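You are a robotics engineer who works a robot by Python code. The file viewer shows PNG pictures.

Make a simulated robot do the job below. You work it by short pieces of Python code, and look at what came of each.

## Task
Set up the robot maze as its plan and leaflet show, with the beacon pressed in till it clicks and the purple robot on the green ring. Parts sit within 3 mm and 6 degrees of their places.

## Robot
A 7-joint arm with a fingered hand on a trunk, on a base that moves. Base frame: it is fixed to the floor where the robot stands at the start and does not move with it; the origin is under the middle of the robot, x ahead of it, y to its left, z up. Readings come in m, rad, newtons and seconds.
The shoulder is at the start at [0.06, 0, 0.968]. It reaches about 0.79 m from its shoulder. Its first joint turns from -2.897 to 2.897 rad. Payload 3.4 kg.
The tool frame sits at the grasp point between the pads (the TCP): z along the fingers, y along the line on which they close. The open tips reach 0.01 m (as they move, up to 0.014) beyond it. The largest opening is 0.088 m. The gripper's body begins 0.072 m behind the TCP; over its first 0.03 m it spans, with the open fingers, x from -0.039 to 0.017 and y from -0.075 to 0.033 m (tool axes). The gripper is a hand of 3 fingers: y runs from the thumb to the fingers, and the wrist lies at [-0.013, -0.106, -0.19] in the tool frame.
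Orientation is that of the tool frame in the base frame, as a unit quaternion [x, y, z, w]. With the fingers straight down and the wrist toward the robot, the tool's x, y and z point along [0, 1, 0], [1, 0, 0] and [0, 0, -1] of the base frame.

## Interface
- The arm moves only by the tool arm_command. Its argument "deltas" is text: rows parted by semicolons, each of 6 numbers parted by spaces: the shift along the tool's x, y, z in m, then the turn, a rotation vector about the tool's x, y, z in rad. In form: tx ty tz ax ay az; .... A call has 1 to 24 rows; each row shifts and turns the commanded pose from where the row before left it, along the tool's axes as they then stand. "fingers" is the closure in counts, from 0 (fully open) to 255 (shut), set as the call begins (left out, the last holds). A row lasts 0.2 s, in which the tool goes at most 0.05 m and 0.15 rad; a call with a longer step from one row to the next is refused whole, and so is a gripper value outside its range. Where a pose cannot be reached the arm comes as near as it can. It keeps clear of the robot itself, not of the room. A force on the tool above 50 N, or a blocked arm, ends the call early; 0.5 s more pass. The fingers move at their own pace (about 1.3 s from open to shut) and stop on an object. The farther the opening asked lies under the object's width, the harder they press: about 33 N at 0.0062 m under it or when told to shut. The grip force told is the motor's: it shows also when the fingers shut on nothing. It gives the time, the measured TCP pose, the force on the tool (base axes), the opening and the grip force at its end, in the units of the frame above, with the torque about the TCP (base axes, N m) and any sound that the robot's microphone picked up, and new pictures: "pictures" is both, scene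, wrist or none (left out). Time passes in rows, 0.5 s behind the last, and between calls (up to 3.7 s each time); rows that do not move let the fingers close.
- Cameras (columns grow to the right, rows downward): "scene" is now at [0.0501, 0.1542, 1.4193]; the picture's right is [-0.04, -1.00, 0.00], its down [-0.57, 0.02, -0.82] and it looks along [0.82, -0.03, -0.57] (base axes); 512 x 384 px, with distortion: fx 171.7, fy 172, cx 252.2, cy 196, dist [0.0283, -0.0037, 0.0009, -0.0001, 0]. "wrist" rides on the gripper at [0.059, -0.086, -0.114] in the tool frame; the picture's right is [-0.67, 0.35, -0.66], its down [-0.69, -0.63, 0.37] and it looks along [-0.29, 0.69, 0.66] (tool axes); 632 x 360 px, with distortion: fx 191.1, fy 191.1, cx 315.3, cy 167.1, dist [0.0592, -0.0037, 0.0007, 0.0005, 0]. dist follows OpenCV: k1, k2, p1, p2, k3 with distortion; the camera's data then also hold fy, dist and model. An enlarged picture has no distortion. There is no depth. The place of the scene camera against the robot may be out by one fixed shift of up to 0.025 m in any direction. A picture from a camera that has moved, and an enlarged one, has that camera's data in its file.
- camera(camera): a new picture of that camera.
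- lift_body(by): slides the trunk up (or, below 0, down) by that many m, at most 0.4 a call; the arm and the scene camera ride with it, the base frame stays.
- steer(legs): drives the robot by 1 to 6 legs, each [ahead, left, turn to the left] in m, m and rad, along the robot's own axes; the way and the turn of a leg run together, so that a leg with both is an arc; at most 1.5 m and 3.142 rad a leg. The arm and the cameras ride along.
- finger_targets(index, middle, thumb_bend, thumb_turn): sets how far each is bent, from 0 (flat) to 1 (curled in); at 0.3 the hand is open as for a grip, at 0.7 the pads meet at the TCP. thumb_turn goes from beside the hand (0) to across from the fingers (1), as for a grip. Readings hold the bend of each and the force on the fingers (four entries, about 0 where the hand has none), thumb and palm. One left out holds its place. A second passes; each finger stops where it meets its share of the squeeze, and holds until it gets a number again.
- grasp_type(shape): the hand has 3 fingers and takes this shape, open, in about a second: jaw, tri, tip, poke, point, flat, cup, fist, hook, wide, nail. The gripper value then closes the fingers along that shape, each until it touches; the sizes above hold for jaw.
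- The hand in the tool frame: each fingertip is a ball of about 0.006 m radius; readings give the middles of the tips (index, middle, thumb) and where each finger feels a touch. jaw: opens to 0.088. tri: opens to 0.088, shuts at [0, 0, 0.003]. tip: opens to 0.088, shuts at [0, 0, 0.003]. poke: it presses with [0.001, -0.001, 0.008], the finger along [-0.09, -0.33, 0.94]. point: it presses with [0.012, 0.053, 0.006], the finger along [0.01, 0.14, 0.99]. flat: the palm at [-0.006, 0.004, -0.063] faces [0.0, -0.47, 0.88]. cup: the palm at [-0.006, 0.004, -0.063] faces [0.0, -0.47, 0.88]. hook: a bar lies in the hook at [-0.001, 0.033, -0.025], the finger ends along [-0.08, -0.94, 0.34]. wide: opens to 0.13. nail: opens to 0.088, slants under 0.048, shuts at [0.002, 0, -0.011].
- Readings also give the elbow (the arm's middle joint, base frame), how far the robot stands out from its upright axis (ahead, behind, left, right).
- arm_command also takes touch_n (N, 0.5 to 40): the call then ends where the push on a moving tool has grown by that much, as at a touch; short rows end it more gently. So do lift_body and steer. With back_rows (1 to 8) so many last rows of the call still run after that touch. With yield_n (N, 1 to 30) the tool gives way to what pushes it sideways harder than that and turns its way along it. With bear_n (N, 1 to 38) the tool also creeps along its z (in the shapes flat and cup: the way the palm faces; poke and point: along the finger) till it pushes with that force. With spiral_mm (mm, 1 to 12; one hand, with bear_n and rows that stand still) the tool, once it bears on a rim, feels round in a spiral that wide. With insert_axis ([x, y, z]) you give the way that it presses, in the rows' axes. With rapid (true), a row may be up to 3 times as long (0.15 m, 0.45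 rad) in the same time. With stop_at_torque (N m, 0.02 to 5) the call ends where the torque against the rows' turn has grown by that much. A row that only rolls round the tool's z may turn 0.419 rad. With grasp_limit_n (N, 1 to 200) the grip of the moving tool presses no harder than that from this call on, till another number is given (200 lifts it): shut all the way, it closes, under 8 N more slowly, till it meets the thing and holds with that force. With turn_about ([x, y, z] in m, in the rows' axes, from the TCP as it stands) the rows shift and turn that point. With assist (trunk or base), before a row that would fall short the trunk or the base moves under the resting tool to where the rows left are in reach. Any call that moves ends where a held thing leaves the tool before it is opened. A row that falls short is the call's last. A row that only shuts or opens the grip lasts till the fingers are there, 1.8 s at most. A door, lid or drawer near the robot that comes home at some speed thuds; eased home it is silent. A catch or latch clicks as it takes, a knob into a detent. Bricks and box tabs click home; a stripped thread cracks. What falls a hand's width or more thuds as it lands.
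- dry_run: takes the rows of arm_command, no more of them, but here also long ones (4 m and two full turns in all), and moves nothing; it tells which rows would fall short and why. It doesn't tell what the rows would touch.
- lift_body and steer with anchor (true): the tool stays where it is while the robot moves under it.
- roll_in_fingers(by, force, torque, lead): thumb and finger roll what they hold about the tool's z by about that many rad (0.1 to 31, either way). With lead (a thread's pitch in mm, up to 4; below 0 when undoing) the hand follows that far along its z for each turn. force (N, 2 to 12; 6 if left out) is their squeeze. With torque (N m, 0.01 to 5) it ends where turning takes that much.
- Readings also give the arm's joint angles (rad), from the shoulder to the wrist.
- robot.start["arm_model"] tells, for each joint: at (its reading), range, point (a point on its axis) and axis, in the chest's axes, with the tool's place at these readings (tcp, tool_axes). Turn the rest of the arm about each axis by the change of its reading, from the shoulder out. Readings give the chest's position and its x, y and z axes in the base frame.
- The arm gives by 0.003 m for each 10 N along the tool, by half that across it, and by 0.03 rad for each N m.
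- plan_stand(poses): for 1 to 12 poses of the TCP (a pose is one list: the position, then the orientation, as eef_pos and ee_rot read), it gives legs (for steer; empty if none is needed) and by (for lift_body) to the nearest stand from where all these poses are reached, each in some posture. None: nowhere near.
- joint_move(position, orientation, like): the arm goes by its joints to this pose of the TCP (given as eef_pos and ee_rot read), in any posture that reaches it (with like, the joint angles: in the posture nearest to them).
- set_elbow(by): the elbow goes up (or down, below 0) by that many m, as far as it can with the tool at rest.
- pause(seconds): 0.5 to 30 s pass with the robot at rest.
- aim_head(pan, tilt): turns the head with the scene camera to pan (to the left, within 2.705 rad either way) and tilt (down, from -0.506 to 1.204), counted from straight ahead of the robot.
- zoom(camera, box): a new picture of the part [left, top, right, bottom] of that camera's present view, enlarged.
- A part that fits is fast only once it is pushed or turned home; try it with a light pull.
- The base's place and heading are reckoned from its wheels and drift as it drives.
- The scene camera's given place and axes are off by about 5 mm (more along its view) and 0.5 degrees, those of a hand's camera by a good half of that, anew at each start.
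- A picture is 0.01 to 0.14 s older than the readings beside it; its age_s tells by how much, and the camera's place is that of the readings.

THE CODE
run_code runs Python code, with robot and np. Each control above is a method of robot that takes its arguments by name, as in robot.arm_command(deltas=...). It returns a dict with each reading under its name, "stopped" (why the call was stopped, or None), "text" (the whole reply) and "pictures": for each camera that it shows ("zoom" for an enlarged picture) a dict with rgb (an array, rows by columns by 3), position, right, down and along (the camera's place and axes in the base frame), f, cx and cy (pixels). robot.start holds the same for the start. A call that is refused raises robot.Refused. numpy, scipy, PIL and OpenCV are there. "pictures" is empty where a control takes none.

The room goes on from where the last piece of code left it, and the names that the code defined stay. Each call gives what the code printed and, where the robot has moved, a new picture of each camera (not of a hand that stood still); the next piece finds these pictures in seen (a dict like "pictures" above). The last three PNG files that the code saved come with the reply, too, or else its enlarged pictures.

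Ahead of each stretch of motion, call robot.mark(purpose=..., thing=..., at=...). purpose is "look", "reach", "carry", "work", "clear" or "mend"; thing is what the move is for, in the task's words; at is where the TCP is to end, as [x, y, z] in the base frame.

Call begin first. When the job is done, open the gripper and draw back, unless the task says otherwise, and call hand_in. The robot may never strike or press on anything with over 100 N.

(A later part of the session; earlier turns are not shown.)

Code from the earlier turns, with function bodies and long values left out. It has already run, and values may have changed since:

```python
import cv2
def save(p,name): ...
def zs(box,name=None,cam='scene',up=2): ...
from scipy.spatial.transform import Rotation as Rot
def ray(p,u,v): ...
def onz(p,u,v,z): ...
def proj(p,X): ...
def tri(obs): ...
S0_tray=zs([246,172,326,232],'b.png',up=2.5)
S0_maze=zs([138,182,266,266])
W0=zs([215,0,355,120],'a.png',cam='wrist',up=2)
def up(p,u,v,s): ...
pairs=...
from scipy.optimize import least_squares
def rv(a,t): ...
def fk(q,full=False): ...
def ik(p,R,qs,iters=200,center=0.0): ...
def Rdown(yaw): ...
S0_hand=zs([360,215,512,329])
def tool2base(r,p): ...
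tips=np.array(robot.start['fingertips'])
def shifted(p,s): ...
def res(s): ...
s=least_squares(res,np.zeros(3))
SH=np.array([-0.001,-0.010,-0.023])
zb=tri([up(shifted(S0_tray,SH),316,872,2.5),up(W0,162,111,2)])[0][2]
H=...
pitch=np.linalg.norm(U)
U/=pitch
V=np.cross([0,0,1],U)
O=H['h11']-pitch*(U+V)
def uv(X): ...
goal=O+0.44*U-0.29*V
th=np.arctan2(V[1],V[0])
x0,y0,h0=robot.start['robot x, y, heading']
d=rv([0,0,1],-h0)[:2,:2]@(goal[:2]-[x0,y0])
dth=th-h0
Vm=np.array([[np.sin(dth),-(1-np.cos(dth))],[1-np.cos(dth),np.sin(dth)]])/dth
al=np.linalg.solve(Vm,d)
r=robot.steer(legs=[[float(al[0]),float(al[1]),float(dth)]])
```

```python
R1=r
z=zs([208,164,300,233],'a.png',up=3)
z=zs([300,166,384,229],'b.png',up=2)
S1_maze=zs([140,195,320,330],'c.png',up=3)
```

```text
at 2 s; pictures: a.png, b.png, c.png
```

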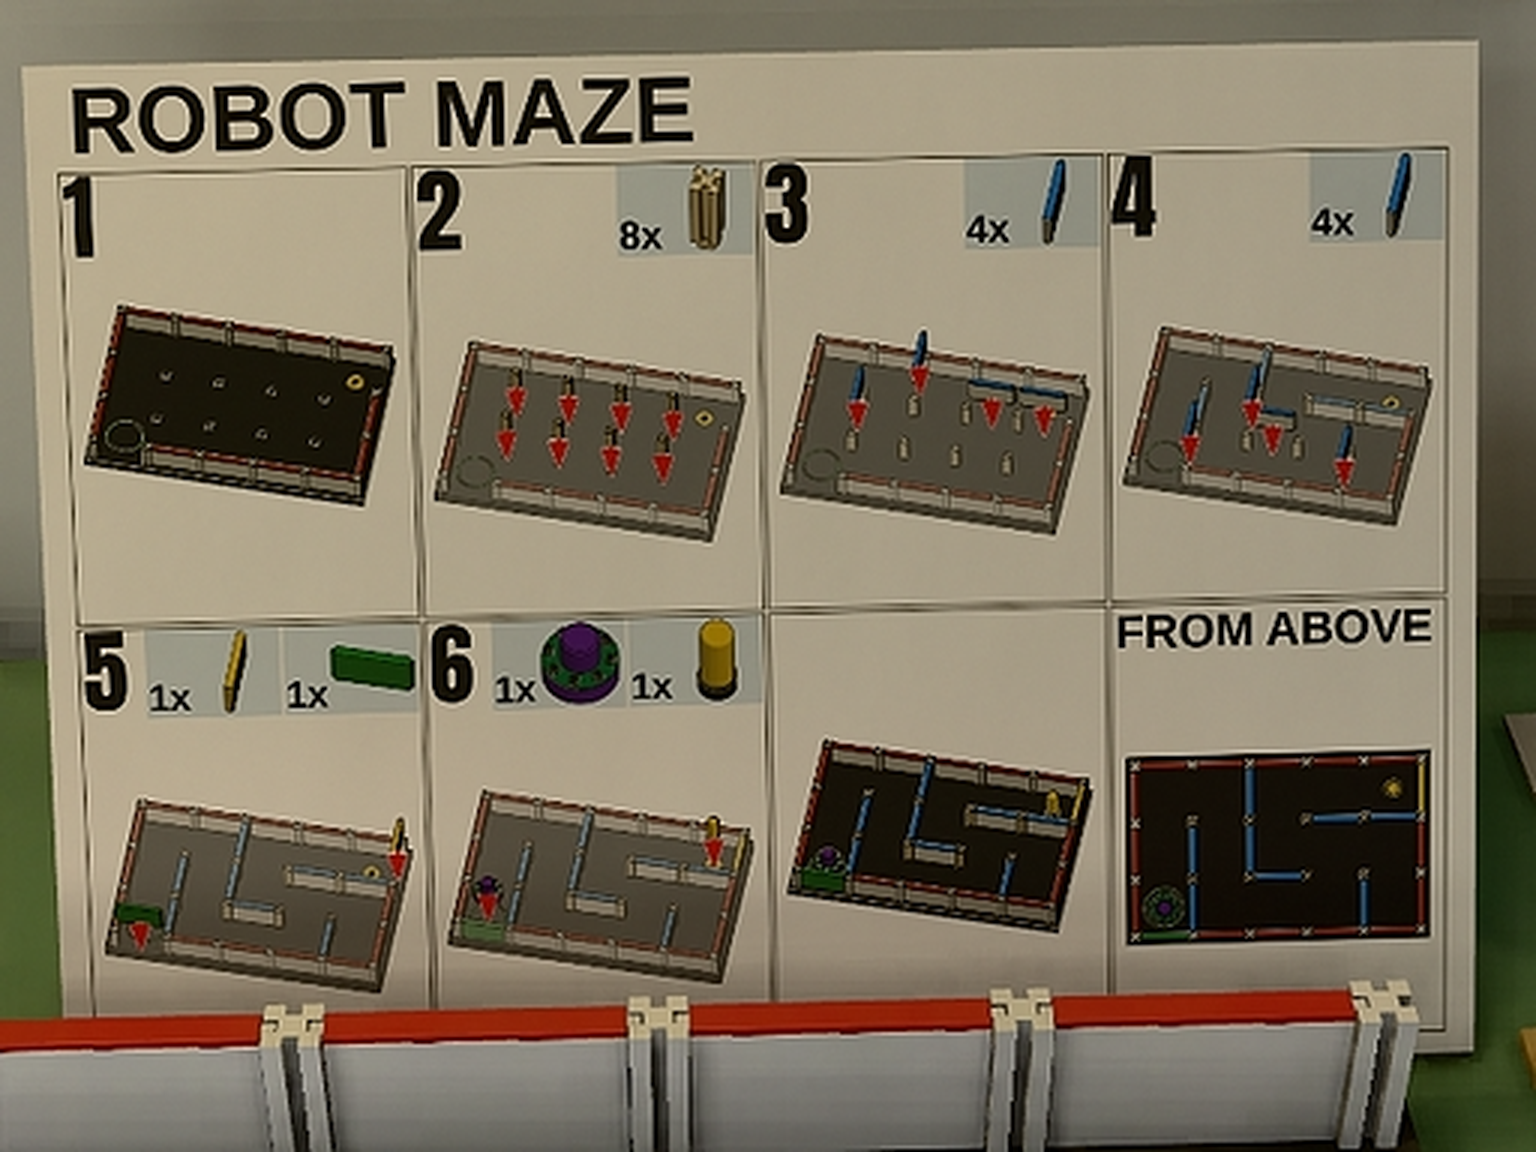

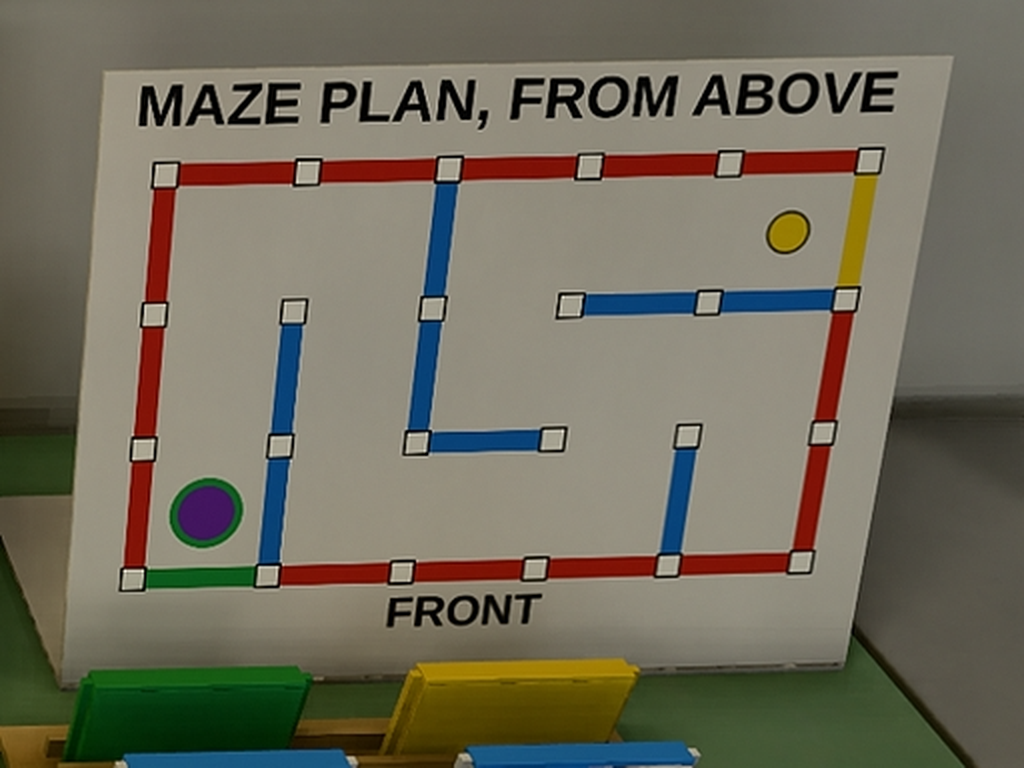

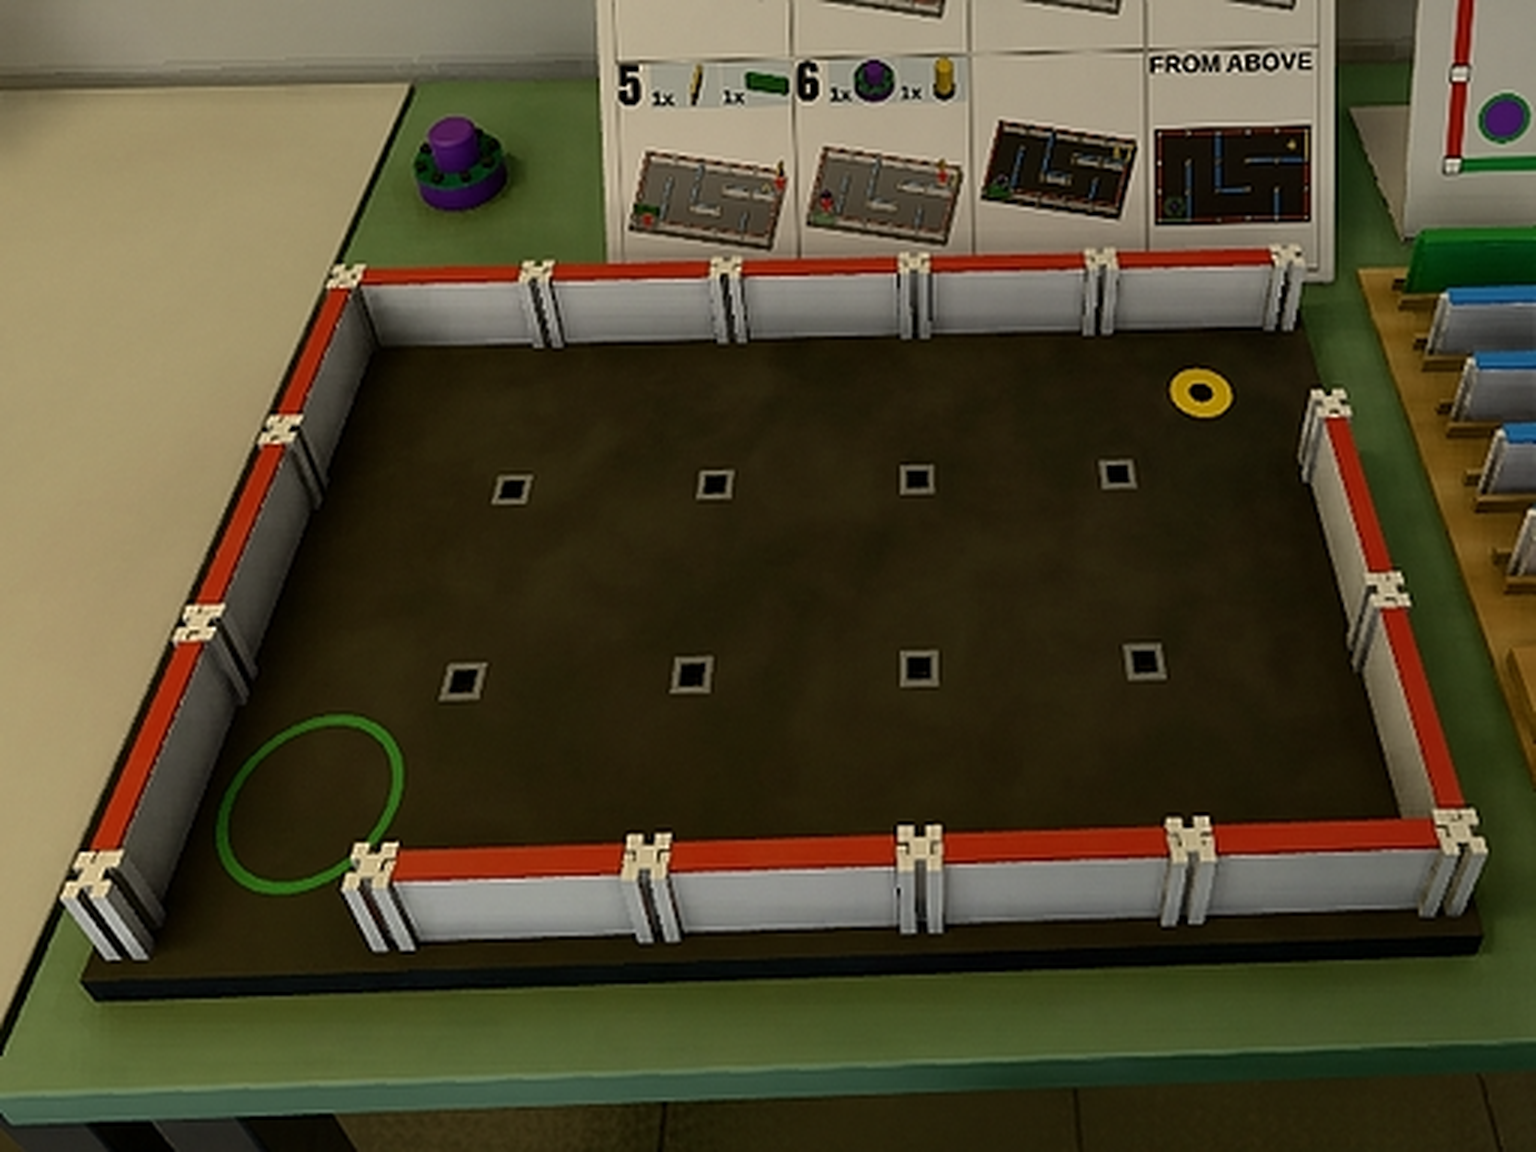

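```python
z=zs([135,120,245,210],'a.png',cam='wrist',up=2)
z=zs([200,80,340,210],'b.png',cam='wrist',up=2)
z=zs([10,5,220,155],'c.png',cam='wrist',up=2)
```

```text
at 2 s; pictures: a.png, b.png, c.png
```

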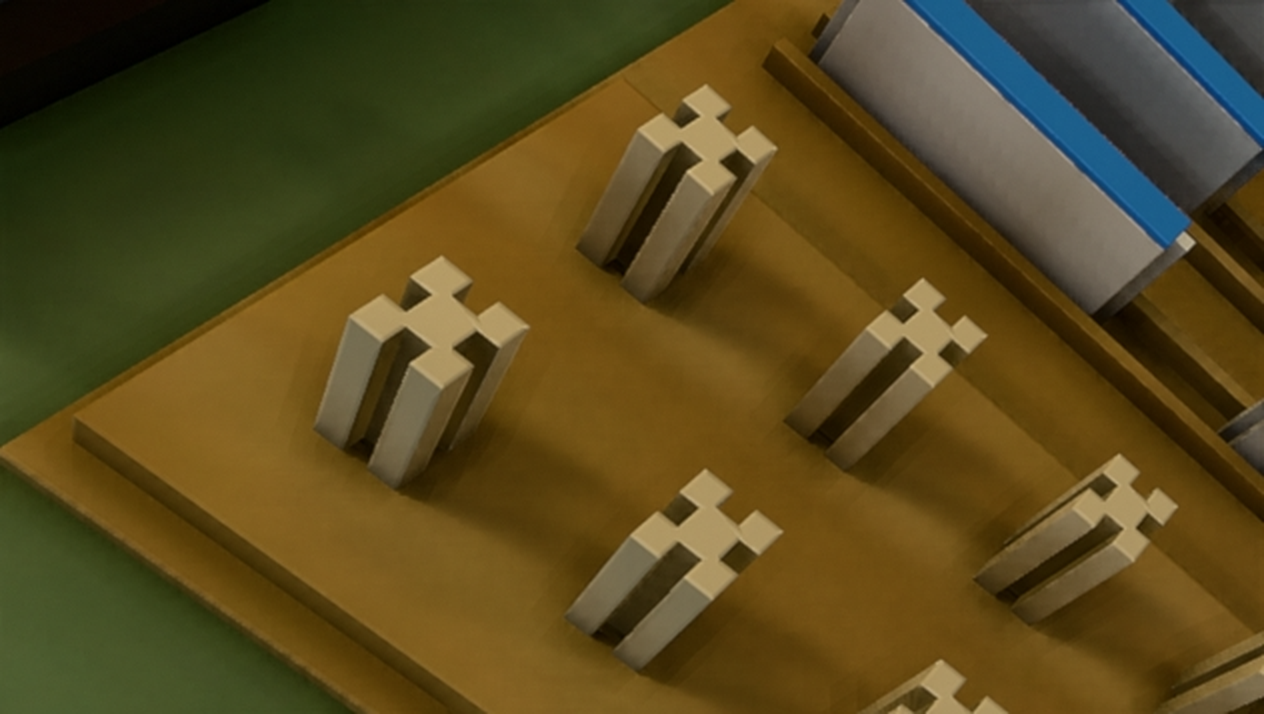

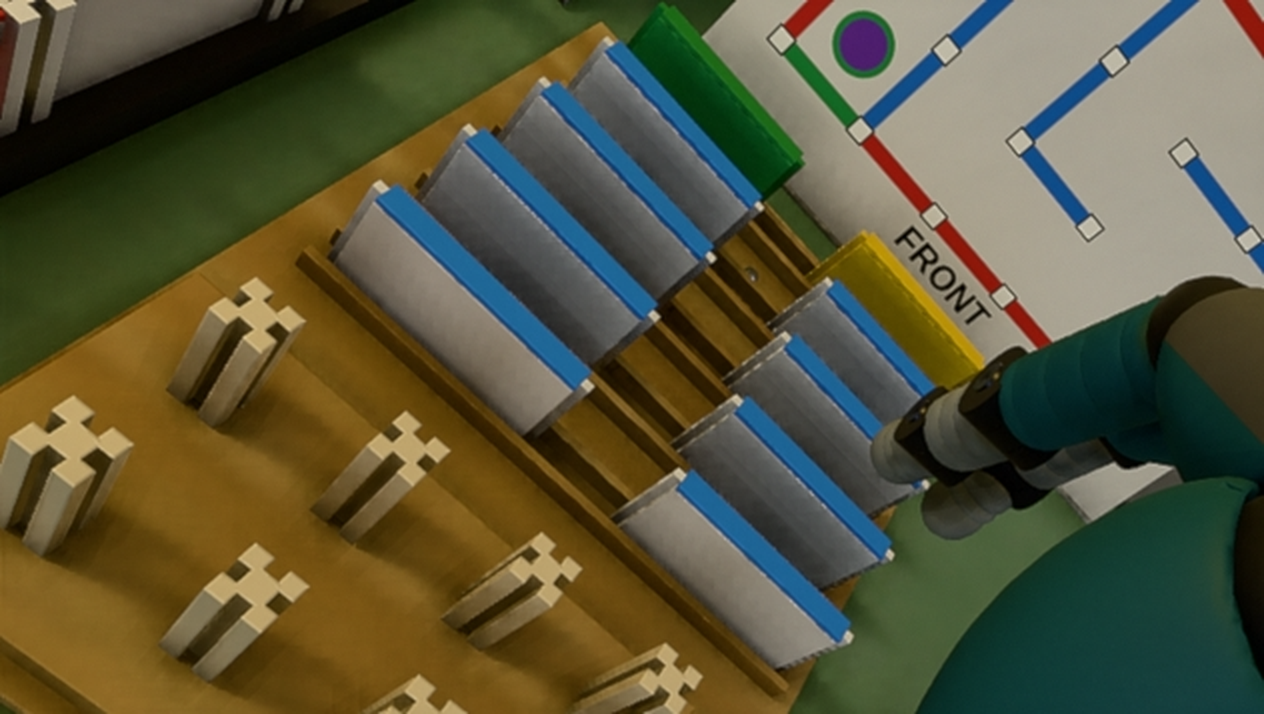

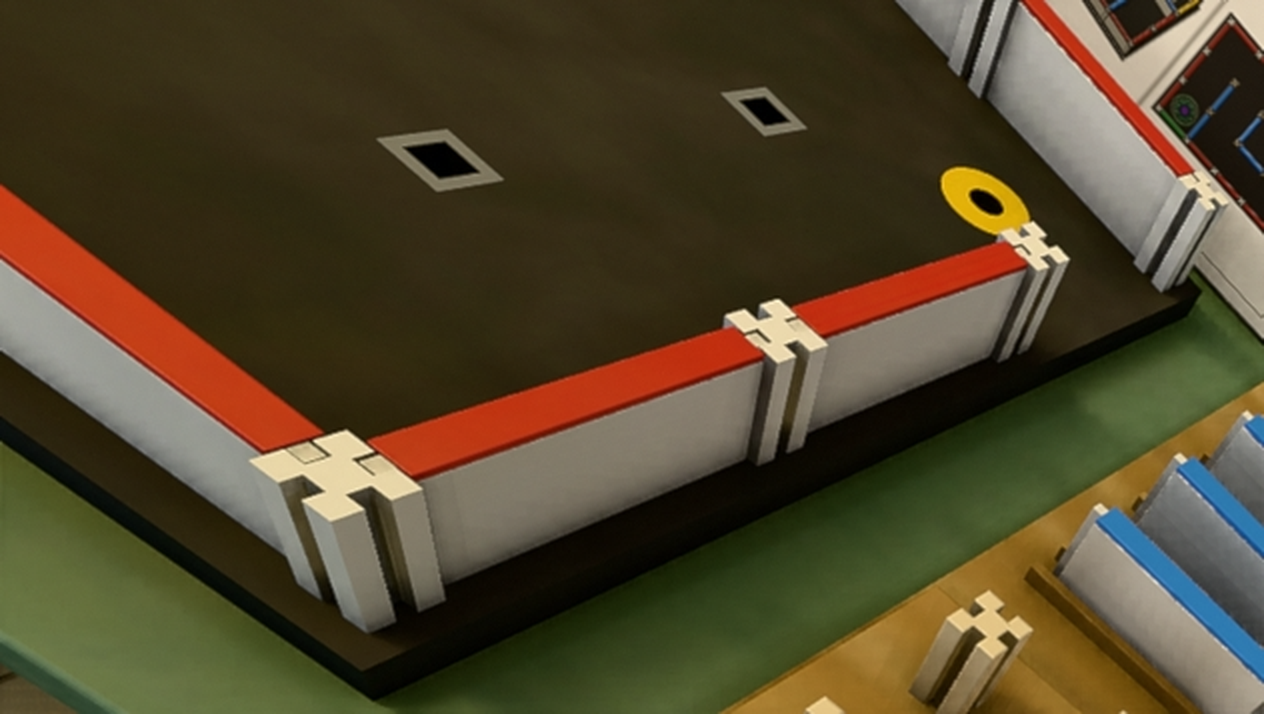

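```python
import pickle
print(repr(R1['eef_pos']),repr(R1['ee_rot']),repr(R1['joint angles']))
def camnow(c): return robot.camera(camera=c)['pictures'][c]
CS=camnow('scene');CW=camnow('wrist')
print({k:v for k,v in CW.items() if k!='rgb'})
print({k:v for k,v in CS.items() if k!='rgb'})
W1a=zs([135,120,245,210],cam='wrist');W1c=zs([10,5,220,155],cam='wrist')
S1_tray=zs([300,215,410,310],'a.png',up=3)
for k,a,b in [('h41',(1145,661),(441,159)),('h42',(1117,474),(764,111)),('bh',(1201,392),(986,201)),('P50',(1459,831),(341,472)),('P51',(1387,589),(776,329)),('P52',(1331,403),(1033,245))]:
    print(k,tri([up(shifted(S1_maze,rv([0,0,1],0.29)@SH),*a,3),up(W1c,*b,2)]))
```

```text
[0.7147, -0.1177, 1.0054] [0.599, 0.801, 0.001, 0.001] [0.267, -0.253, -0.712, 1.977, 0.431, 1.025, -1.157]
{'position': array([ 0.6161, -0.0872,  1.1195]), 'right': array([ 0.5224, -0.5434,  0.6572]), 'down': array([-0.4075, -0.836 , -0.3674]), 'along': array([ 0.749 , -0.0758, -0.6581]), 'f': 191.1, 'cx': 315.3, 'cy': 167.1, 'fy': 191.1, 'dist': array([ 0.0592, -0.0037,  0.0007,  0.0005,  0.    ]), 'model': 'radial', 'age_s': 0.027}
{'position': array([0.3578, 0.1989, 1.4194]), 'right': array([ 0.2498, -0.9683,  0.0002]), 'down': array([-0.5562, -0.1436, -0.8186]), 'along': array([ 0.7927,  0.2044, -0.5744]), 'f': 171.7, 'cx': 252.2, 'cy': 196.0, 'fy': 172.0, 'dist': array([ 0.0283, -0.0037,  0.0009, -0.0001,  0.    ]), 'model': 'radial', 'age_s': 0.037}
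h41 (array([0.7235, 0.1996, 0.8101]), [np.float64(0.0020067290681625703), np.float64(0.0020067290681624566)])
h42 (array([0.8165, 0.2271, 0.809 ]), [np.float64(0.001977519188907425), np.float64(0.0019775191889072935)])
bh (array([0.8764, 0.1942, 0.8093]), [np.float64(0.002063106063634939), np.float64(0.0020631060636350958)])
P50 (array([0.6585, 0.0809, 0.8568]), [np.float64(0.001471860695113814), np.float64(0.001471860695113796)])
P51 (array([0.7508, 0.1078, 0.8568]), [np.float64(0.0017747604728263608), np.float64(0.0017747604728264304)])
P52 (array([0.8437, 0.1349, 0.8562]), [np.float64(0.0018690122915695525), np.float64(0.0018690122915693812)])
at 2 s; pictures: a.png
```

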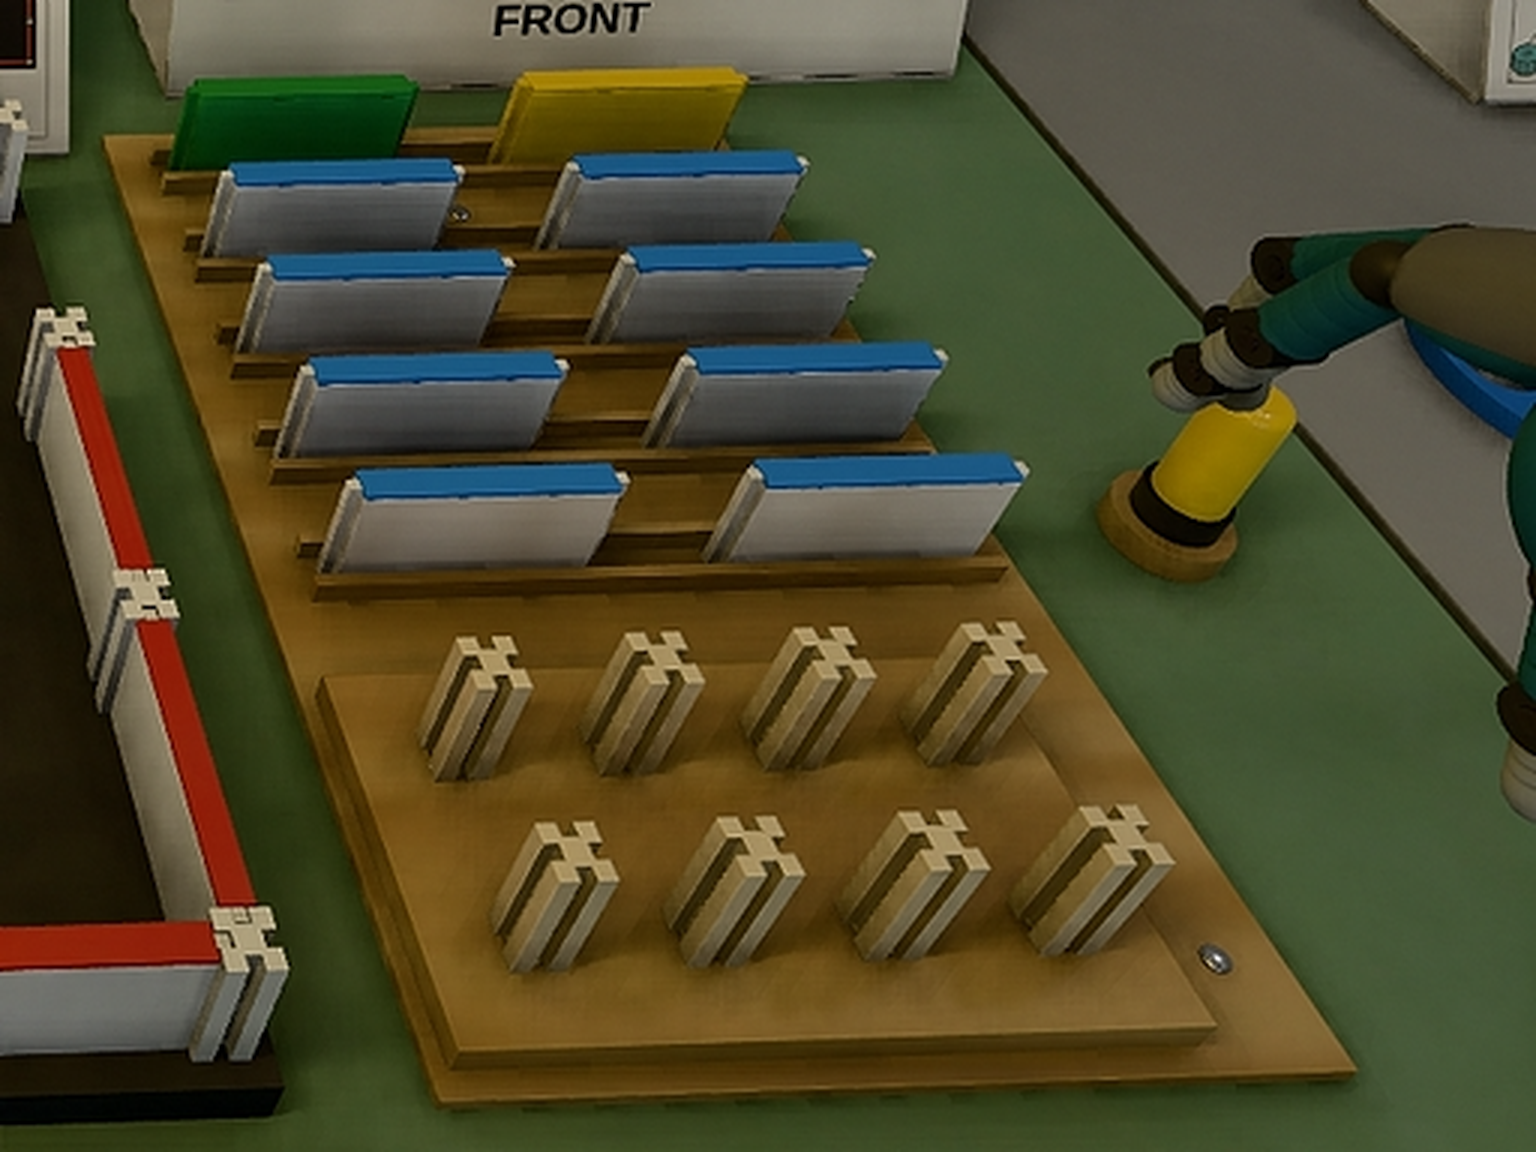

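```python
from scipy.ndimage import map_coordinates,gaussian_filter1d
def patch(cam,X,base=None,k=6.0):
    base=base or camnow(cam); Hh,Ww=base['rgb'].shape[:2]
    u,v=proj(base,X)[0]; w=Ww/k;h=Hh/k
    l=min(max(u-w/2,0),Ww-w);t=min(max(v-h/2,0),Hh-h)
    return robot.zoom(camera=cam,box=[int(l),int(t),int(l)+int(round(w)),int(t)+int(round(h))])['pictures']['zoom']
def sample(p,X):
    uvp=proj(p,X.reshape(-1,3))
    return cv2.remap(p['rgb'].astype(np.float32),uvp[:,0].astype(np.float32).reshape(X.shape[:2]),uvp[:,1].astype(np.float32).reshape(X.shape[:2]),cv2.INTER_CUBIC)
def rect(p,C,ex,ey,half=0.014,res=0.00005,grid=0.002,halfy=None):
    halfy=halfy or half
    a=np.arange(-half,half+res/2,res);b=np.arange(-halfy,halfy+res/2,res)[::-1]
    X=C+a[None,:,None]*ex+b[:,None,None]*ey
    im=np.clip(sample(p,X),0,255).astype(np.uint8).copy()
    if grid:
        for g in np.arange(-int(half/grid),int(half/grid)+1):
            c=int(round((g*grid+half)/res)); col=(255,0,0) if g==0 else ((0,255,255) if g%5==0 else (0,160,0))
            im[::6,min(c,im.shape[1]-1)]=col
        for g in np.arange(-int(halfy/grid),int(halfy/grid)+1):
            c=int(round((g*grid+halfy)/res)); col=(255,0,0) if g==0 else ((0,255,255) if g%5==0 else (0,160,0))
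            im[min(c,im.shape[0]-1),::6]=col
    return im
yaw=np.arctan2(0.1349-0.0809,0.8437-0.6585);V=np.array([np.cos(yaw),np.sin(yaw),0]);U=np.cross(V,[0,0,1]);Z=np.array([0,0,1.]);print(yaw)
ims=[]
for pp,a,z in [(W1a,(438,322),0.861),(W1c,(341,472),0.8568),(W1c,(441,159),0.8095),(W1c,(986,201),0.8095)]:
    C=onz(*up(pp,*a,2),z); t=patch('wrist',C,CW); ims.append(rect(t,C,U,V,0.015))
save(np.vstack([np.hstack(ims[:2]),np.hstack(ims[2:])]),'a.png')
print(tri([up(shifted(S1_tray,rv([0,0,1],0.29)@SH),577,852,3),up(W1a,438,322,2)]))
```

```text
0.28371116983719835
(array([ 0.7022, -0.0019,  0.8559]), [np.float64(0.0019732696161372286), np.float64(0.0019732696161370183)])
at 2 s; pictures: a.png
```

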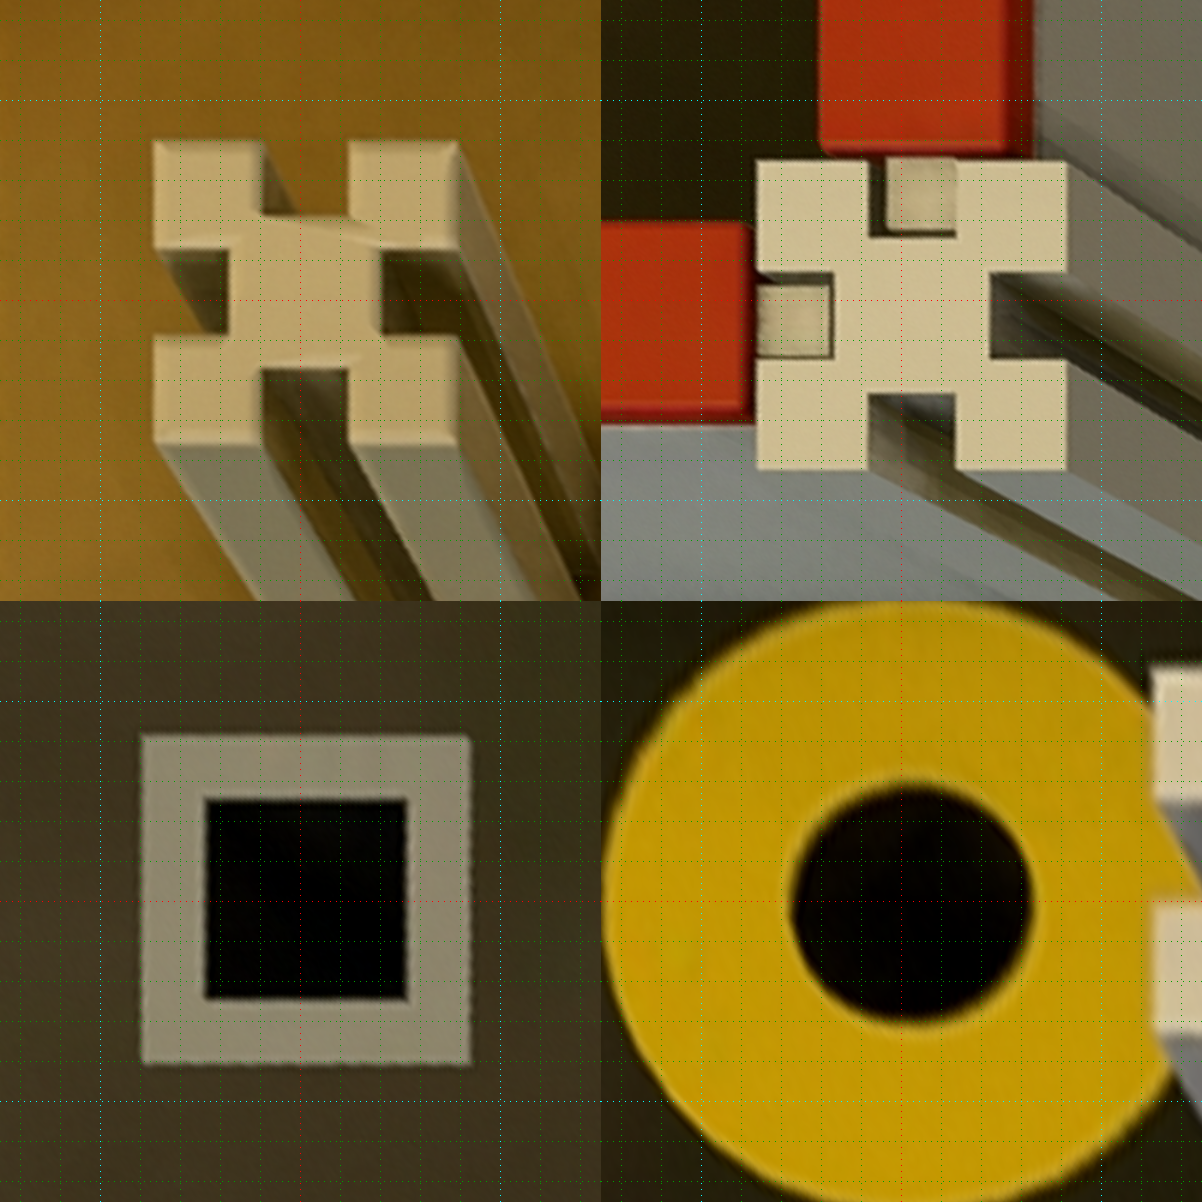

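```python
def post_poly(a=0.008,s=0.00225,d=0.004):
    q=[(a,-a),(a,-s),(a-d,-s),(a-d,s),(a,s)];P=[]
    for k in range(4):
        c,sn=np.cos(k*np.pi/2),np.sin(k*np.pi/2);P+=[(c*x-sn*y,sn*x+c*y) for x,y in q]
    return np.array(P)
def sq(a,b=None):
    b=b or a;return np.array([(a,-b),(a,b),(-a,b),(-a,-b)])
def edges_of(P,pol=1,step=0.0005,trim=0.0007):
    out=[]
    for i in range(len(P)):
        A,B=P[i],P[(i+1)%len(P)];L=np.linalg.norm(B-A);t=(B-A)/L;n=np.array([t[1],-t[0]])
        for s in np.linspace(trim,L-trim,max(2,int((L-2*trim)/step)+1)): out.append([*(A+t*s),*n,pol])
    return np.array(out)
def circ(rad,pol=1,n=48):
    a=np.arange(n)*2*np.pi/n;return np.stack([rad*np.cos(a),rad*np.sin(a),np.cos(a),np.sin(a),pol+0*a],1)
E_POST=edges_of(post_poly());E_HOLE=np.vstack([edges_of(sq(0.0085)),edges_of(sq(0.0052),-1)]);E_BH=np.vstack([circ(0.0062,-1),circ(0.016,1)])
LUM=np.array([.3,.4,.3])
def fitplane(p,C,ex,ey,E,search=0.004,scale0=1.0,w=LUM,fitscale=True,yawr=0.0):
    # coarse search by edge response, then sub-pixel edges. returns centre on plane, yaw, scale, rms
    res=0.0001;half=np.abs(E[:,:2]).max()*1.1+search+0.003
    a=np.arange(-half,half+res/2,res);X=C+a[None,:,None]*ex+a[:,None,None]*ey
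    G=sample(p,X)@w;G=np.log(np.clip(G,0,None)+25)
    Gs=cv2.GaussianBlur(G.astype(np.float32),(0,0),2.5);gx=cv2.Sobel(Gs,cv2.CV_32F,1,0);gy=cv2.Sobel(Gs,cv2.CV_32F,0,1)
    gx=np.sign(gx)*np.sqrt(np.abs(gx));gy=np.sign(gy)*np.sqrt(np.abs(gy))
    ns=int(search/res);best=(-1e9,)
    for th in (np.arange(-yawr,yawr+1e-6,0.03) if yawr else [0.]):
        Rm=np.array([[np.cos(th),-np.sin(th)],[np.sin(th),np.cos(th)]]);Pn=E[:,:2]@Rm.T*scale0;Nn=E[:,2:4]@Rm.T
        S=np.zeros((2*ns+1,2*ns+1))
        for (x,y),(nx,ny),pol in zip(Pn,Nn,E[:,4]):
            i=int(round((y+half)/res));j=int(round((x+half)/res))
            if i-ns<0 or j-ns<0 or i+ns+1>len(a) or j+ns+1>len(a):continue
            S-=pol*(nx*gx[i-ns:i+ns+1,j-ns:j+ns+1]+ny*gy[i-ns:i+ns+1,j-ns:j+ns+1])
        i,j=np.unravel_index(S.argmax(),S.shape)
        if S.max()>best[0]:best=(S.max(),(j-ns)*res,(i-ns)*res,th)
    x=np.array([best[1],best[2],best[3],scale0,0.])
    ts=np.arange(-0.0012,0.00121,0.00004)
    for it in range(3):
        Rm=np.array([[np.cos(x[2]),-np.sin(x[2])],[np.sin(x[2]),np.cos(x[2])]]);Pn=E[:,:2]@Rm.T*x[3];Nn=E[:,2:4]@Rm.T
        Q=(Pn+x[:2])[:,None,:]+ts[None,:,None]*Nn[:,None,:]
        g=sample(p,C+Q[...,:1]*ex+Q[...,1:]*ey)@w
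        g=-gaussian_filter1d(g,2.5,axis=1,order=1)*E[:,4:5]
        gw=g*np.exp(-(ts/0.0009)**2/2)
        k=gw.argmax(1);ok=(k>2)&(k<len(ts)-3);st=g[np.arange(len(k)),k]
        off=np.zeros(len(k))
        for m in np.where(ok)[0]:
            y=np.clip(g[m]-0.5*st[m],0,None);lo=hi=k[m]
            while lo>0 and y[lo]>0:lo-=1
            while hi<len(ts)-1 and y[hi]>0:hi+=1
            off[m]=(y[lo:hi+1]@ts[lo:hi+1])/(y[lo:hi+1].sum()+1e-9)
        ok&=st>0.25*np.percentile(st,75)
        A=np.stack([Nn[:,0],Nn[:,1],Nn[:,1]*Pn[:,0]-Nn[:,0]*Pn[:,1],(Nn*Pn).sum(1)*(1 if fitscale else 0),E[:,4]],1)[ok];b=off[ok];wt=np.ones(len(b))
        for _ in range(6):
            dx=np.linalg.solve((A*wt[:,None]).T@A+np.diag([1e-6,1e-6,1e-8,1e-8,1e-2]),(A*wt[:,None]).T@b);rr=b-A@dx;wt=1/(1+(rr/0.00012)**2)
        x[:3]+=dx[:3];x[3]*=1+dx[3]
    return dict(C=C+x[0]*ex+x[1]*ey,yaw=x[2],scale=x[3],rms=np.median(np.abs(rr)),n=(wt>0.3).sum()/len(E),bias=dx[4])
O=np.array([0.6585,0.0809,0])-5*0.0967*U
SHb=rv([0,0,1],0.29)@SH
OBS=[];VIEWS={}
def normxy(p,X):
    d=X-p['position'];return np.array([d@p['right'],d@p['down']])/(d@p['along'])
F0={}
for i in range(6):
    for j in range(4):
        inner=0<i<5 and 0<j<3
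        F0[('h' if inner else 'P')+f'{i}{j}']=O+0.0967*(i*U+j*V)+Z*(0.8095 if inner else 0.857)
F0['bh']=O+0.0967*(4.5*U+2.5*V)+Z*0.8095
for i in range(4):
    for j in range(2): F0[f't{i}{j}']=np.array([0.7022,-0.0019,0.856])+0.0492*i*U+0.053*j*V
def Eof(k): return E_BH if k=='bh' else E_HOLE if k[0]=='h' else E_POST
TILES={}
for vn,cam,base,sh,keys in [('S1','scene',CS,SHb,list(F0)),('W1','wrist',CW,0*SHb,['P50','P51','P52','P53','h41','h42','bh']+[k for k in F0 if k[0]=='t'])]:
    VIEWS[vn]={k:v for k,v in base.items() if k!='rgb'};VIEWS[vn]['cam']=cam
    for k in keys:
        t=patch(cam,F0[k],shifted(base,sh));TILES[vn,k]=t;t=shifted(t,sh)
        f=fitplane(t,F0[k],U,V,Eof(k),search=0.008,scale0=0.967)
        print(vn,k,((f['C']-F0[k])@np.array([U,V]).T*1000).round(2),round(f['yaw'],3),round(f['scale'],3),round(f['rms']*1000,3),round(f['n'],2))
        if f['n']>0.5: OBS.append((vn,k,normxy(t,f['C'])))
```

```text
S1 P00 [4.19 1.71] 0.0 0.966 0.052 0.83
S1 P01 [3.89 1.39] 0.002 0.966 0.049 0.84
S1 P02 [3.61 1.14] 0.004 0.969 0.076 0.8
S1 P03 [3.43 1.19] 0.001 0.97 0.11 0.82
S1 P10 [3.09 1.62] -0.001 0.96 0.03 0.84
S1 h11 [3.23 1.37] -0.001 0.967 0.053 0.96
S1 h12 [3.14 1.09] -0.004 0.976 0.071 0.9
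S1 P13 [2.83 1.13] -0.002 0.966 0.086 0.67
S1 P20 [2.25 1.48] -0.002 0.964 0.044 0.8
S1 h21 [2.51 1.37] -0.009 0.971 0.037 0.98
S1 h22 [2.5  1.05] 0.005 0.974 0.065 0.97
S1 P23 [2.24 1.29] 0.005 0.961 0.107 0.62
S1 P30 [1.48 1.46] -0.002 0.965 0.036 0.81
S1 h31 [1.64 1.23] -0.002 0.976 0.051 0.86
S1 h32 [1.85 0.98] 0.006 0.975 0.074 0.84
S1 P33 [1.86 1.21] -0.009 0.98 0.06 0.77
S1 P40 [0.68 1.46] 0.001 0.968 0.04 0.91
S1 h41 [1.   1.16] -0.0 0.967 0.072 0.96
S1 h42 [1.2  1.18] -0.01 0.967 0.051 0.93
S1 P43 [1.38 1.23] -0.0 0.967 0.116 0.64
S1 P50 [0.22 1.48] -0.001 0.967 0.039 0.93
S1 P51 [0.34 1.09] 0.002 0.971 0.081 0.84
S1 P52 [0.68 1.07] 0.007 0.97 0.066 0.83
S1 P53 [1.05 1.19] -0.006 0.972 0.086 0.74
S1 bh [1.   1.01] -0.0 0.974 0.068 0.97
S1 t00 [0.05 2.21] -0.003 0.971 0.043 0.97
S1 t01 [0.28 2.41] -0.002 0.972 0.052 0.95
S1 t10 [-0.9   2.27] -0.004 0.972 0.042 0.97
S1 t11 [-0.57  2.41] 0.002 0.973 0.05 0.95
S1 t20 [-1.96  2.27] -0.003 0.973 0.051 0.97
S1 t21 [-1.59  2.37] -0.004 0.977 0.052 0.93
S1 t30 [-3.02  2.14] -0.006 0.972 0.073 0.84
S1 t31 [-2.55  2.34] -0.004 0.975 0.064 0.96
W1 P50 [ 1.1 -2.3] -0.001 0.968 0.014 0.96
W1 P51 [ 1.19 -2.83] -0.003 0.965 0.015 0.93
W1 P52 [ 1.39 -3.41] -0.003 0.965 0.025 0.95
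W1 P53 [ 1.49 -4.26] 0.002 0.962 0.04 0.75
W1 h41 [ 1.66 -2.96] -0.002 0.967 0.013 1.0
W1 h42 [ 1.87 -3.59] -0.003 0.965 0.022 1.0
W1 bh [ 1.74 -4.14] -0.0 0.97 0.029 0.9
W1 t00 [ 0.68 -1.75] -0.001 0.967 0.02 0.97
W1 t01 [ 0.71 -1.69] -0.001 0.967 0.026 0.9
W1 t10 [-0.24 -1.9 ] -0.001 0.966 0.021 1.0
W1 t11 [-0.23 -1.83] -0.002 0.966 0.029 1.0
W1 t20 [-1.26 -2.02] -0.0 0.968 0.025 0.93
W1 t21 [-1.35 -2.01] -0.001 0.968 0.044 0.91
W1 t30 [-2.47 -2.11] -0.0 0.966 0.022 0.98
W1 t31 [-2.37 -2.25] -0.001 0.967 0.04 0.91
at 2 s; pictures: 076_zoom.png, 077_zoom.png, 078_zoom.png
```

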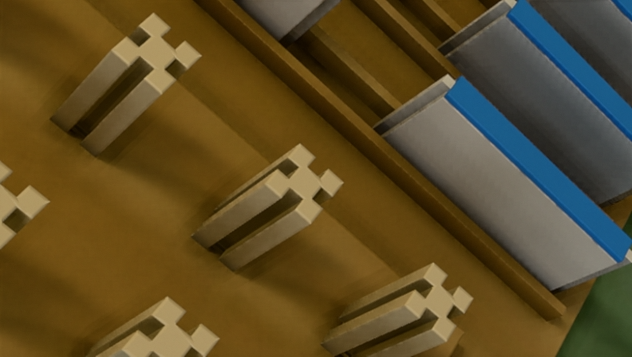

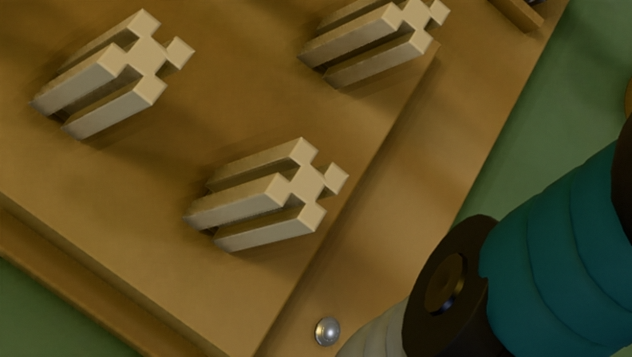

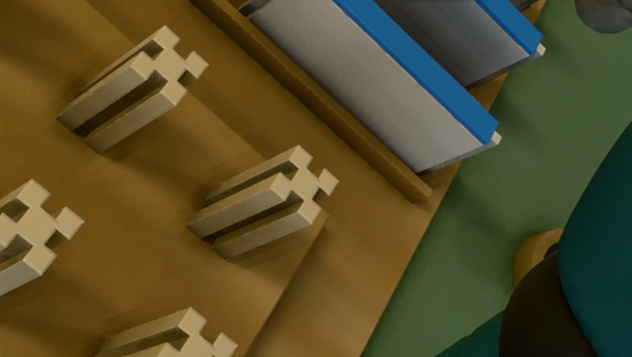

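```python
def Rc(p): 
    M=np.stack([p['right'],p['down'],p['along']],1);u_,_,vt=np.linalg.svd(M);return u_@vt
def corr(p,e):
    # e: 3 rot, 3 trans in the camera's own axes
    R=Rc(p);q=dict(p);R2=R@Rot.from_rotvec(e[:3]).as_matrix()
    q['position']=np.array(p['position'])+R@e[3:];q['right'],q['down'],q['along']=R2.T;return q
P={'O':np.array([O[0],O[1],0.8095]),'yaw':np.array([yaw]),'pitch':np.array([0.0967]),'hp':np.array([0.048]),'zt':np.array([0.856]),
   'scene':np.r_[0,0,0,Rc(CS).T@SHb],'wrist':np.zeros(6)}
for k in F0:
    if k[0]=='t':P[k]=F0[k][:2].copy()
def axes(P):
    y=P['yaw'][0];V=np.array([np.cos(y),np.sin(y),0]);return np.array([V[1],-V[0],0]),V
def feat(k,P):
    U,V=axes(P);p=P['pitch'][0]
    if k=='bh':return P['O']+p*(4.5*U+2.5*V)
    if k[0]=='t':return np.r_[P[k],P['zt']]
    if k[0] in 'hP':return P['O']+p*(int(k[1])*U+int(k[2])*V)+Z*(P['hp'][0] if k[0]=='P' else 0)
    return P[k]
VS=np.r_[[0.001]*3,[0.0003]*3]
def BA(P,verbose=True):
    for vn in VIEWS:P.setdefault('v'+vn,np.zeros(6))
    keys=list(P);sz=np.cumsum([0]+[len(P[k]) for k in keys])
    def un(x):return {k:x[sz[i]:sz[i+1]] for i,k in enumerate(keys)}
    byv={vn:[(k,xy) for v_,k,xy in OBS if v_==vn] for vn in VIEWS}
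    def res(x,detail=False):
        Q=un(x);r=[];det={}
        for vn,p in VIEWS.items():
            if byv[vn]:
                c=corr(p,Q[p['cam']]+Q['v'+vn]);X=np.array([feat(k,Q) for k,_ in byv[vn]])-c['position'];d=X@c['along']
                e=np.stack([X@c['right'],X@c['down']],1)/d[:,None]-np.array([xy for _,xy in byv[vn]])
                sig=np.hypot(0.00035,0.00008/d);r.append((e/sig[:,None]).ravel());det[vn]=e*d[:,None]
            r.append(Q['v'+vn]/VS)
        r.append(Q['scene']/np.r_[[0.008]*3,[0.02]*3]);r.append(Q['wrist']/np.r_[[0.005]*3,[0.003]*3])
        return det if detail else np.concatenate(r)
    s=least_squares(res,np.concatenate([P[k] for k in keys]),x_scale=0.001,loss='soft_l1',f_scale=2)
    Q=un(s.x);cov=np.linalg.pinv(s.jac.T@s.jac);SD=un(np.sqrt(np.diag(cov)))
    if verbose:
        for k in ['O','yaw','pitch','hp','zt','scene','wrist']:print(k,Q[k].round(5),'+-',SD[k].round(5))
        for vn,e in res(s.x,True).items():
            if verbose==True or vn in list(VIEWS)[-verbose:]:print(vn,len(e),'rms mm',(np.sqrt((e**2).mean())*1000).round(3),'max',(np.abs(e).max()*1000).round(2),Q['v'+vn]*1000)
    return Q
P=BA(P);U,V=axes(P)
print([ (k,((feat(k,P)-P['O'])@np.array([U,V,Z]).T).round(4)) for k in P if k[0]=='t'])
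def Rof(r): return Rot.from_quat(r['ee_rot']).as_matrix()
def path_rows(p0,R0,pts,Rs=None,vmax=0.045,wmax=0.13,blend=0.02,vend=0.008,vstart=0.012,rot_span=(0,1),acc=0.018):
    # polyline with rounded corners, eased at both ends; orientation runs from R0 to Rs over rot_span of the way
    W=[np.array(p0,float)]+[np.array(p,float) for p in pts];L=[W[0]]
    bl=blend if hasattr(blend,'__len__') else [blend]*len(W)
    for i in range(1,len(W)-1):
        a=W[i-1]-W[i];b=W[i+1]-W[i];la,lb=np.linalg.norm(a),np.linalg.norm(b)
        A=W[i]+a/la*min(bl[i-1],la*(1 if i==1 else .5));B=W[i]+b/lb*min(bl[i-1],lb*(1 if i==len(W)-2 else .5))
        L+=[(1-t)**2*A+2*t*(1-t)*W[i]+t*t*B for t in np.linspace(0,1,12)]
    L.append(W[-1]);L=np.array(L);s=np.r_[0,np.cumsum(np.linalg.norm(np.diff(L,axis=0),axis=1))];S=s[-1]
    R1_=R0 if Rs is None else Rs;w=Rot.from_matrix(R0.T@R1_).as_rotvec();ang=np.linalg.norm(w)
    vm=min(vmax,wmax*max(S,1e-6)*(rot_span[1]-rot_span[0])/max(ang,1e-9))
    for n in range(1,200):
        st=np.array([min(vm,vstart+acc*i,vend+acc*(n-1-i)) for i in range(n)])
        if st.sum()>=S:break
    ss=np.cumsum(st)/st.sum();rows=[];pp,RR=W[0],R0;poses=[]
    for f in ss:
        pn=np.array([np.interp(f*S,s,L[:,c]) for c in range(3)]);g=np.clip((f-rot_span[0])/(rot_span[1]-rot_span[0]),0,1)
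        Rn=R0@Rot.from_rotvec(w*g).as_matrix();rows.append(np.r_[RR.T@(pn-pp),Rot.from_matrix(RR.T@Rn).as_rotvec()]);pp,RR=pn,Rn;poses.append(pn)
    return rows,np.array(poses)
def txt(rows):return '; '.join(' '.join(f'{v:.6f}' for v in r) for r in rows)
R90=Rdown(P['yaw'][0]+np.pi/2)
tgt=feat('t00',P);tgt[2]=0.897
rows,ps=path_rows(R1['eef_pos'],Rof(R1),[tgt],R90);print(len(rows),tgt)
print(robot.dry_run(deltas=txt(rows))['text'])
```

```text
O [0.5193 0.5667 0.7957] +- [0.0056 0.0272 0.0141]
yaw [0.2826] +- [0.0044]
pitch [0.1003] +- [0.0042]
hp [0.05] +- [0.0021]
zt [0.8457] +- [0.0121]
scene [-0.0071 -0.0012  0.0011 -0.001   0.0111 -0.0022] +- [0.0012 0.0037 0.0027 0.0143 0.0062 0.0135]
wrist [-0.0007  0.0032 -0.002   0.0002 -0.0001  0.    ] +- [0.003 0.002 0.003 0.003 0.003 0.003]
S1 33 rms mm 0.06 max 0.19 [-0.1013 -0.0182  0.0166 -0.0002  0.0024 -0.0005]
W1 15 rms mm 0.025 max 0.07 [-0.0262  0.1232 -0.0772  0.0019 -0.0015  0.0002]
[('t00', array([0.5965, 0.02  , 0.05  ])), ('t01', array([0.5965, 0.0752, 0.05  ])), ('t10', array([0.6467, 0.02  , 0.05  ])), ('t11', array([0.6467, 0.0752, 0.05  ])), ('t20', array([0.6969, 0.02  , 0.05  ])), ('t21', array([0.6968, 0.0751, 0.05  ])), ('t30', array([0.7469, 0.0199, 0.05  ])), ('t31', array([0.747 , 0.0751, 0.05  ]))]
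13 [ 0.7049 -0.0006  0.897 ]
every row is in reach
fingertips at the last pose, as now bent (base frame): [[0.687, 0.046, 0.895], [0.701, 0.05, 0.894], [0.72, -0.048, 0.896]]
at 2 s; pictures: scene, wrist
```

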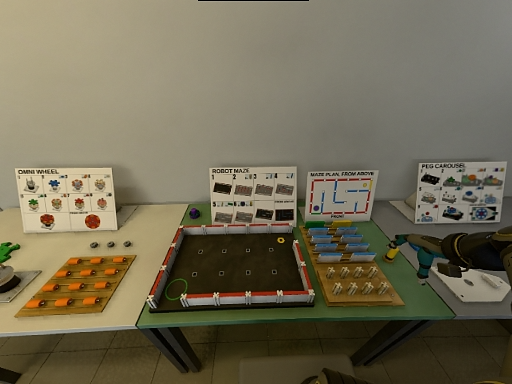

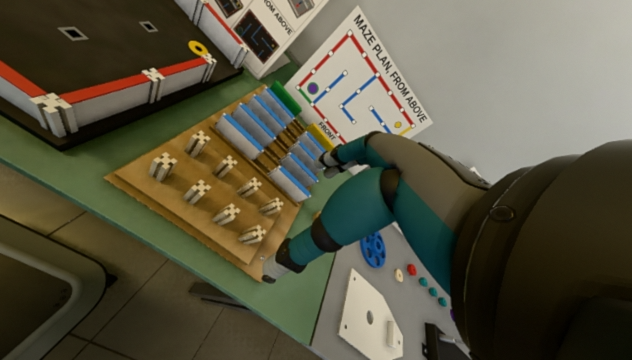

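```python
tgt=feat('t00',P);tgt[2]=0.882
rows,ps=path_rows(R1['eef_pos'],Rof(R1),[tgt],R90,rot_span=(0,1))
robot.mark(purpose='reach',thing='post 1',at=[float(v) for v in tgt])
r=robot.arm_command(deltas=txt(rows),fingers=160);print(r['text'])
print(np.array(r['eef_pos'])-tgt,Rot.from_matrix(Rof(r)@R90.T).as_rotvec())
CW2=camnow('wrist');CS2=camnow('scene')
for rr,c in ((robot.start,robot.start['pictures']['wrist']),(R1,CW),(r,CW2)):
    print(Rof(rr).T@(c['position']-rr['eef_pos']),Rot.from_matrix(Rof(rr).T@Rc(c)).as_rotvec())
print(CS2['position'],CS2['along'])
```

```text
t: 5.5
eef_pos: [0.7048, -0.0007, 0.8819]
ee_rot: [-0.141, 0.99, -0.002, -0.002]
wrist_force: [0.1, -0.7, 0.2]
moment: [-0.01, 0.01, -0.03]
width: 0.0314
finger_force: 0.0
shape: jaw
bend: [0.56, 0.55, 0.56, 1.0]
finger forces: [0.1, 0.1, 0.0, 0.0, 0.0, 0.1]
fingertips: [[0.0053, 0.0218, 0.0023], [-0.0094, 0.0221, 0.0038], [-0.0005, -0.0236, 0.0037]]
joint angles: [0.096, 0.278, -0.686, 1.93, 0.602, 1.529, -2.564]
elbow: [0.5108, 0.0507, 1.2084]
joints allow a turn about the tool's z of: [1.571, -0.698]
trunk travel left (down, up): [-0.441, 0.149]
robot x, y, heading: [0.353, 0.0357, 0.287]
stands out: [0.387, 0.256, 0.257, 0.301]
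chest position: [0.3548, 0.0372, 0.9675]
chest axes: [[0.9587, 0.2845, 0.0004], [-0.2845, 0.9587, -0.0002], [-0.0005, 0.0001, 1.0]]
head pan, tilt: [-0.037, 0.613]
[-0.0001 -0.0001 -0.0001] [-0.0045  0.0034  0.0003]
[ 0.057  -0.0873 -0.1146] [-0.7248  0.8185  2.282 ]
[ 0.0571 -0.0856 -0.1144] [-0.7251  0.8185  2.2812]
[ 0.0611 -0.0869 -0.1144] [-0.7257  0.8199  2.2826]
[0.3587 0.1992 1.4193] [ 0.7923  0.204  -0.575 ]
at 6 s; pictures: scene, wrist
```

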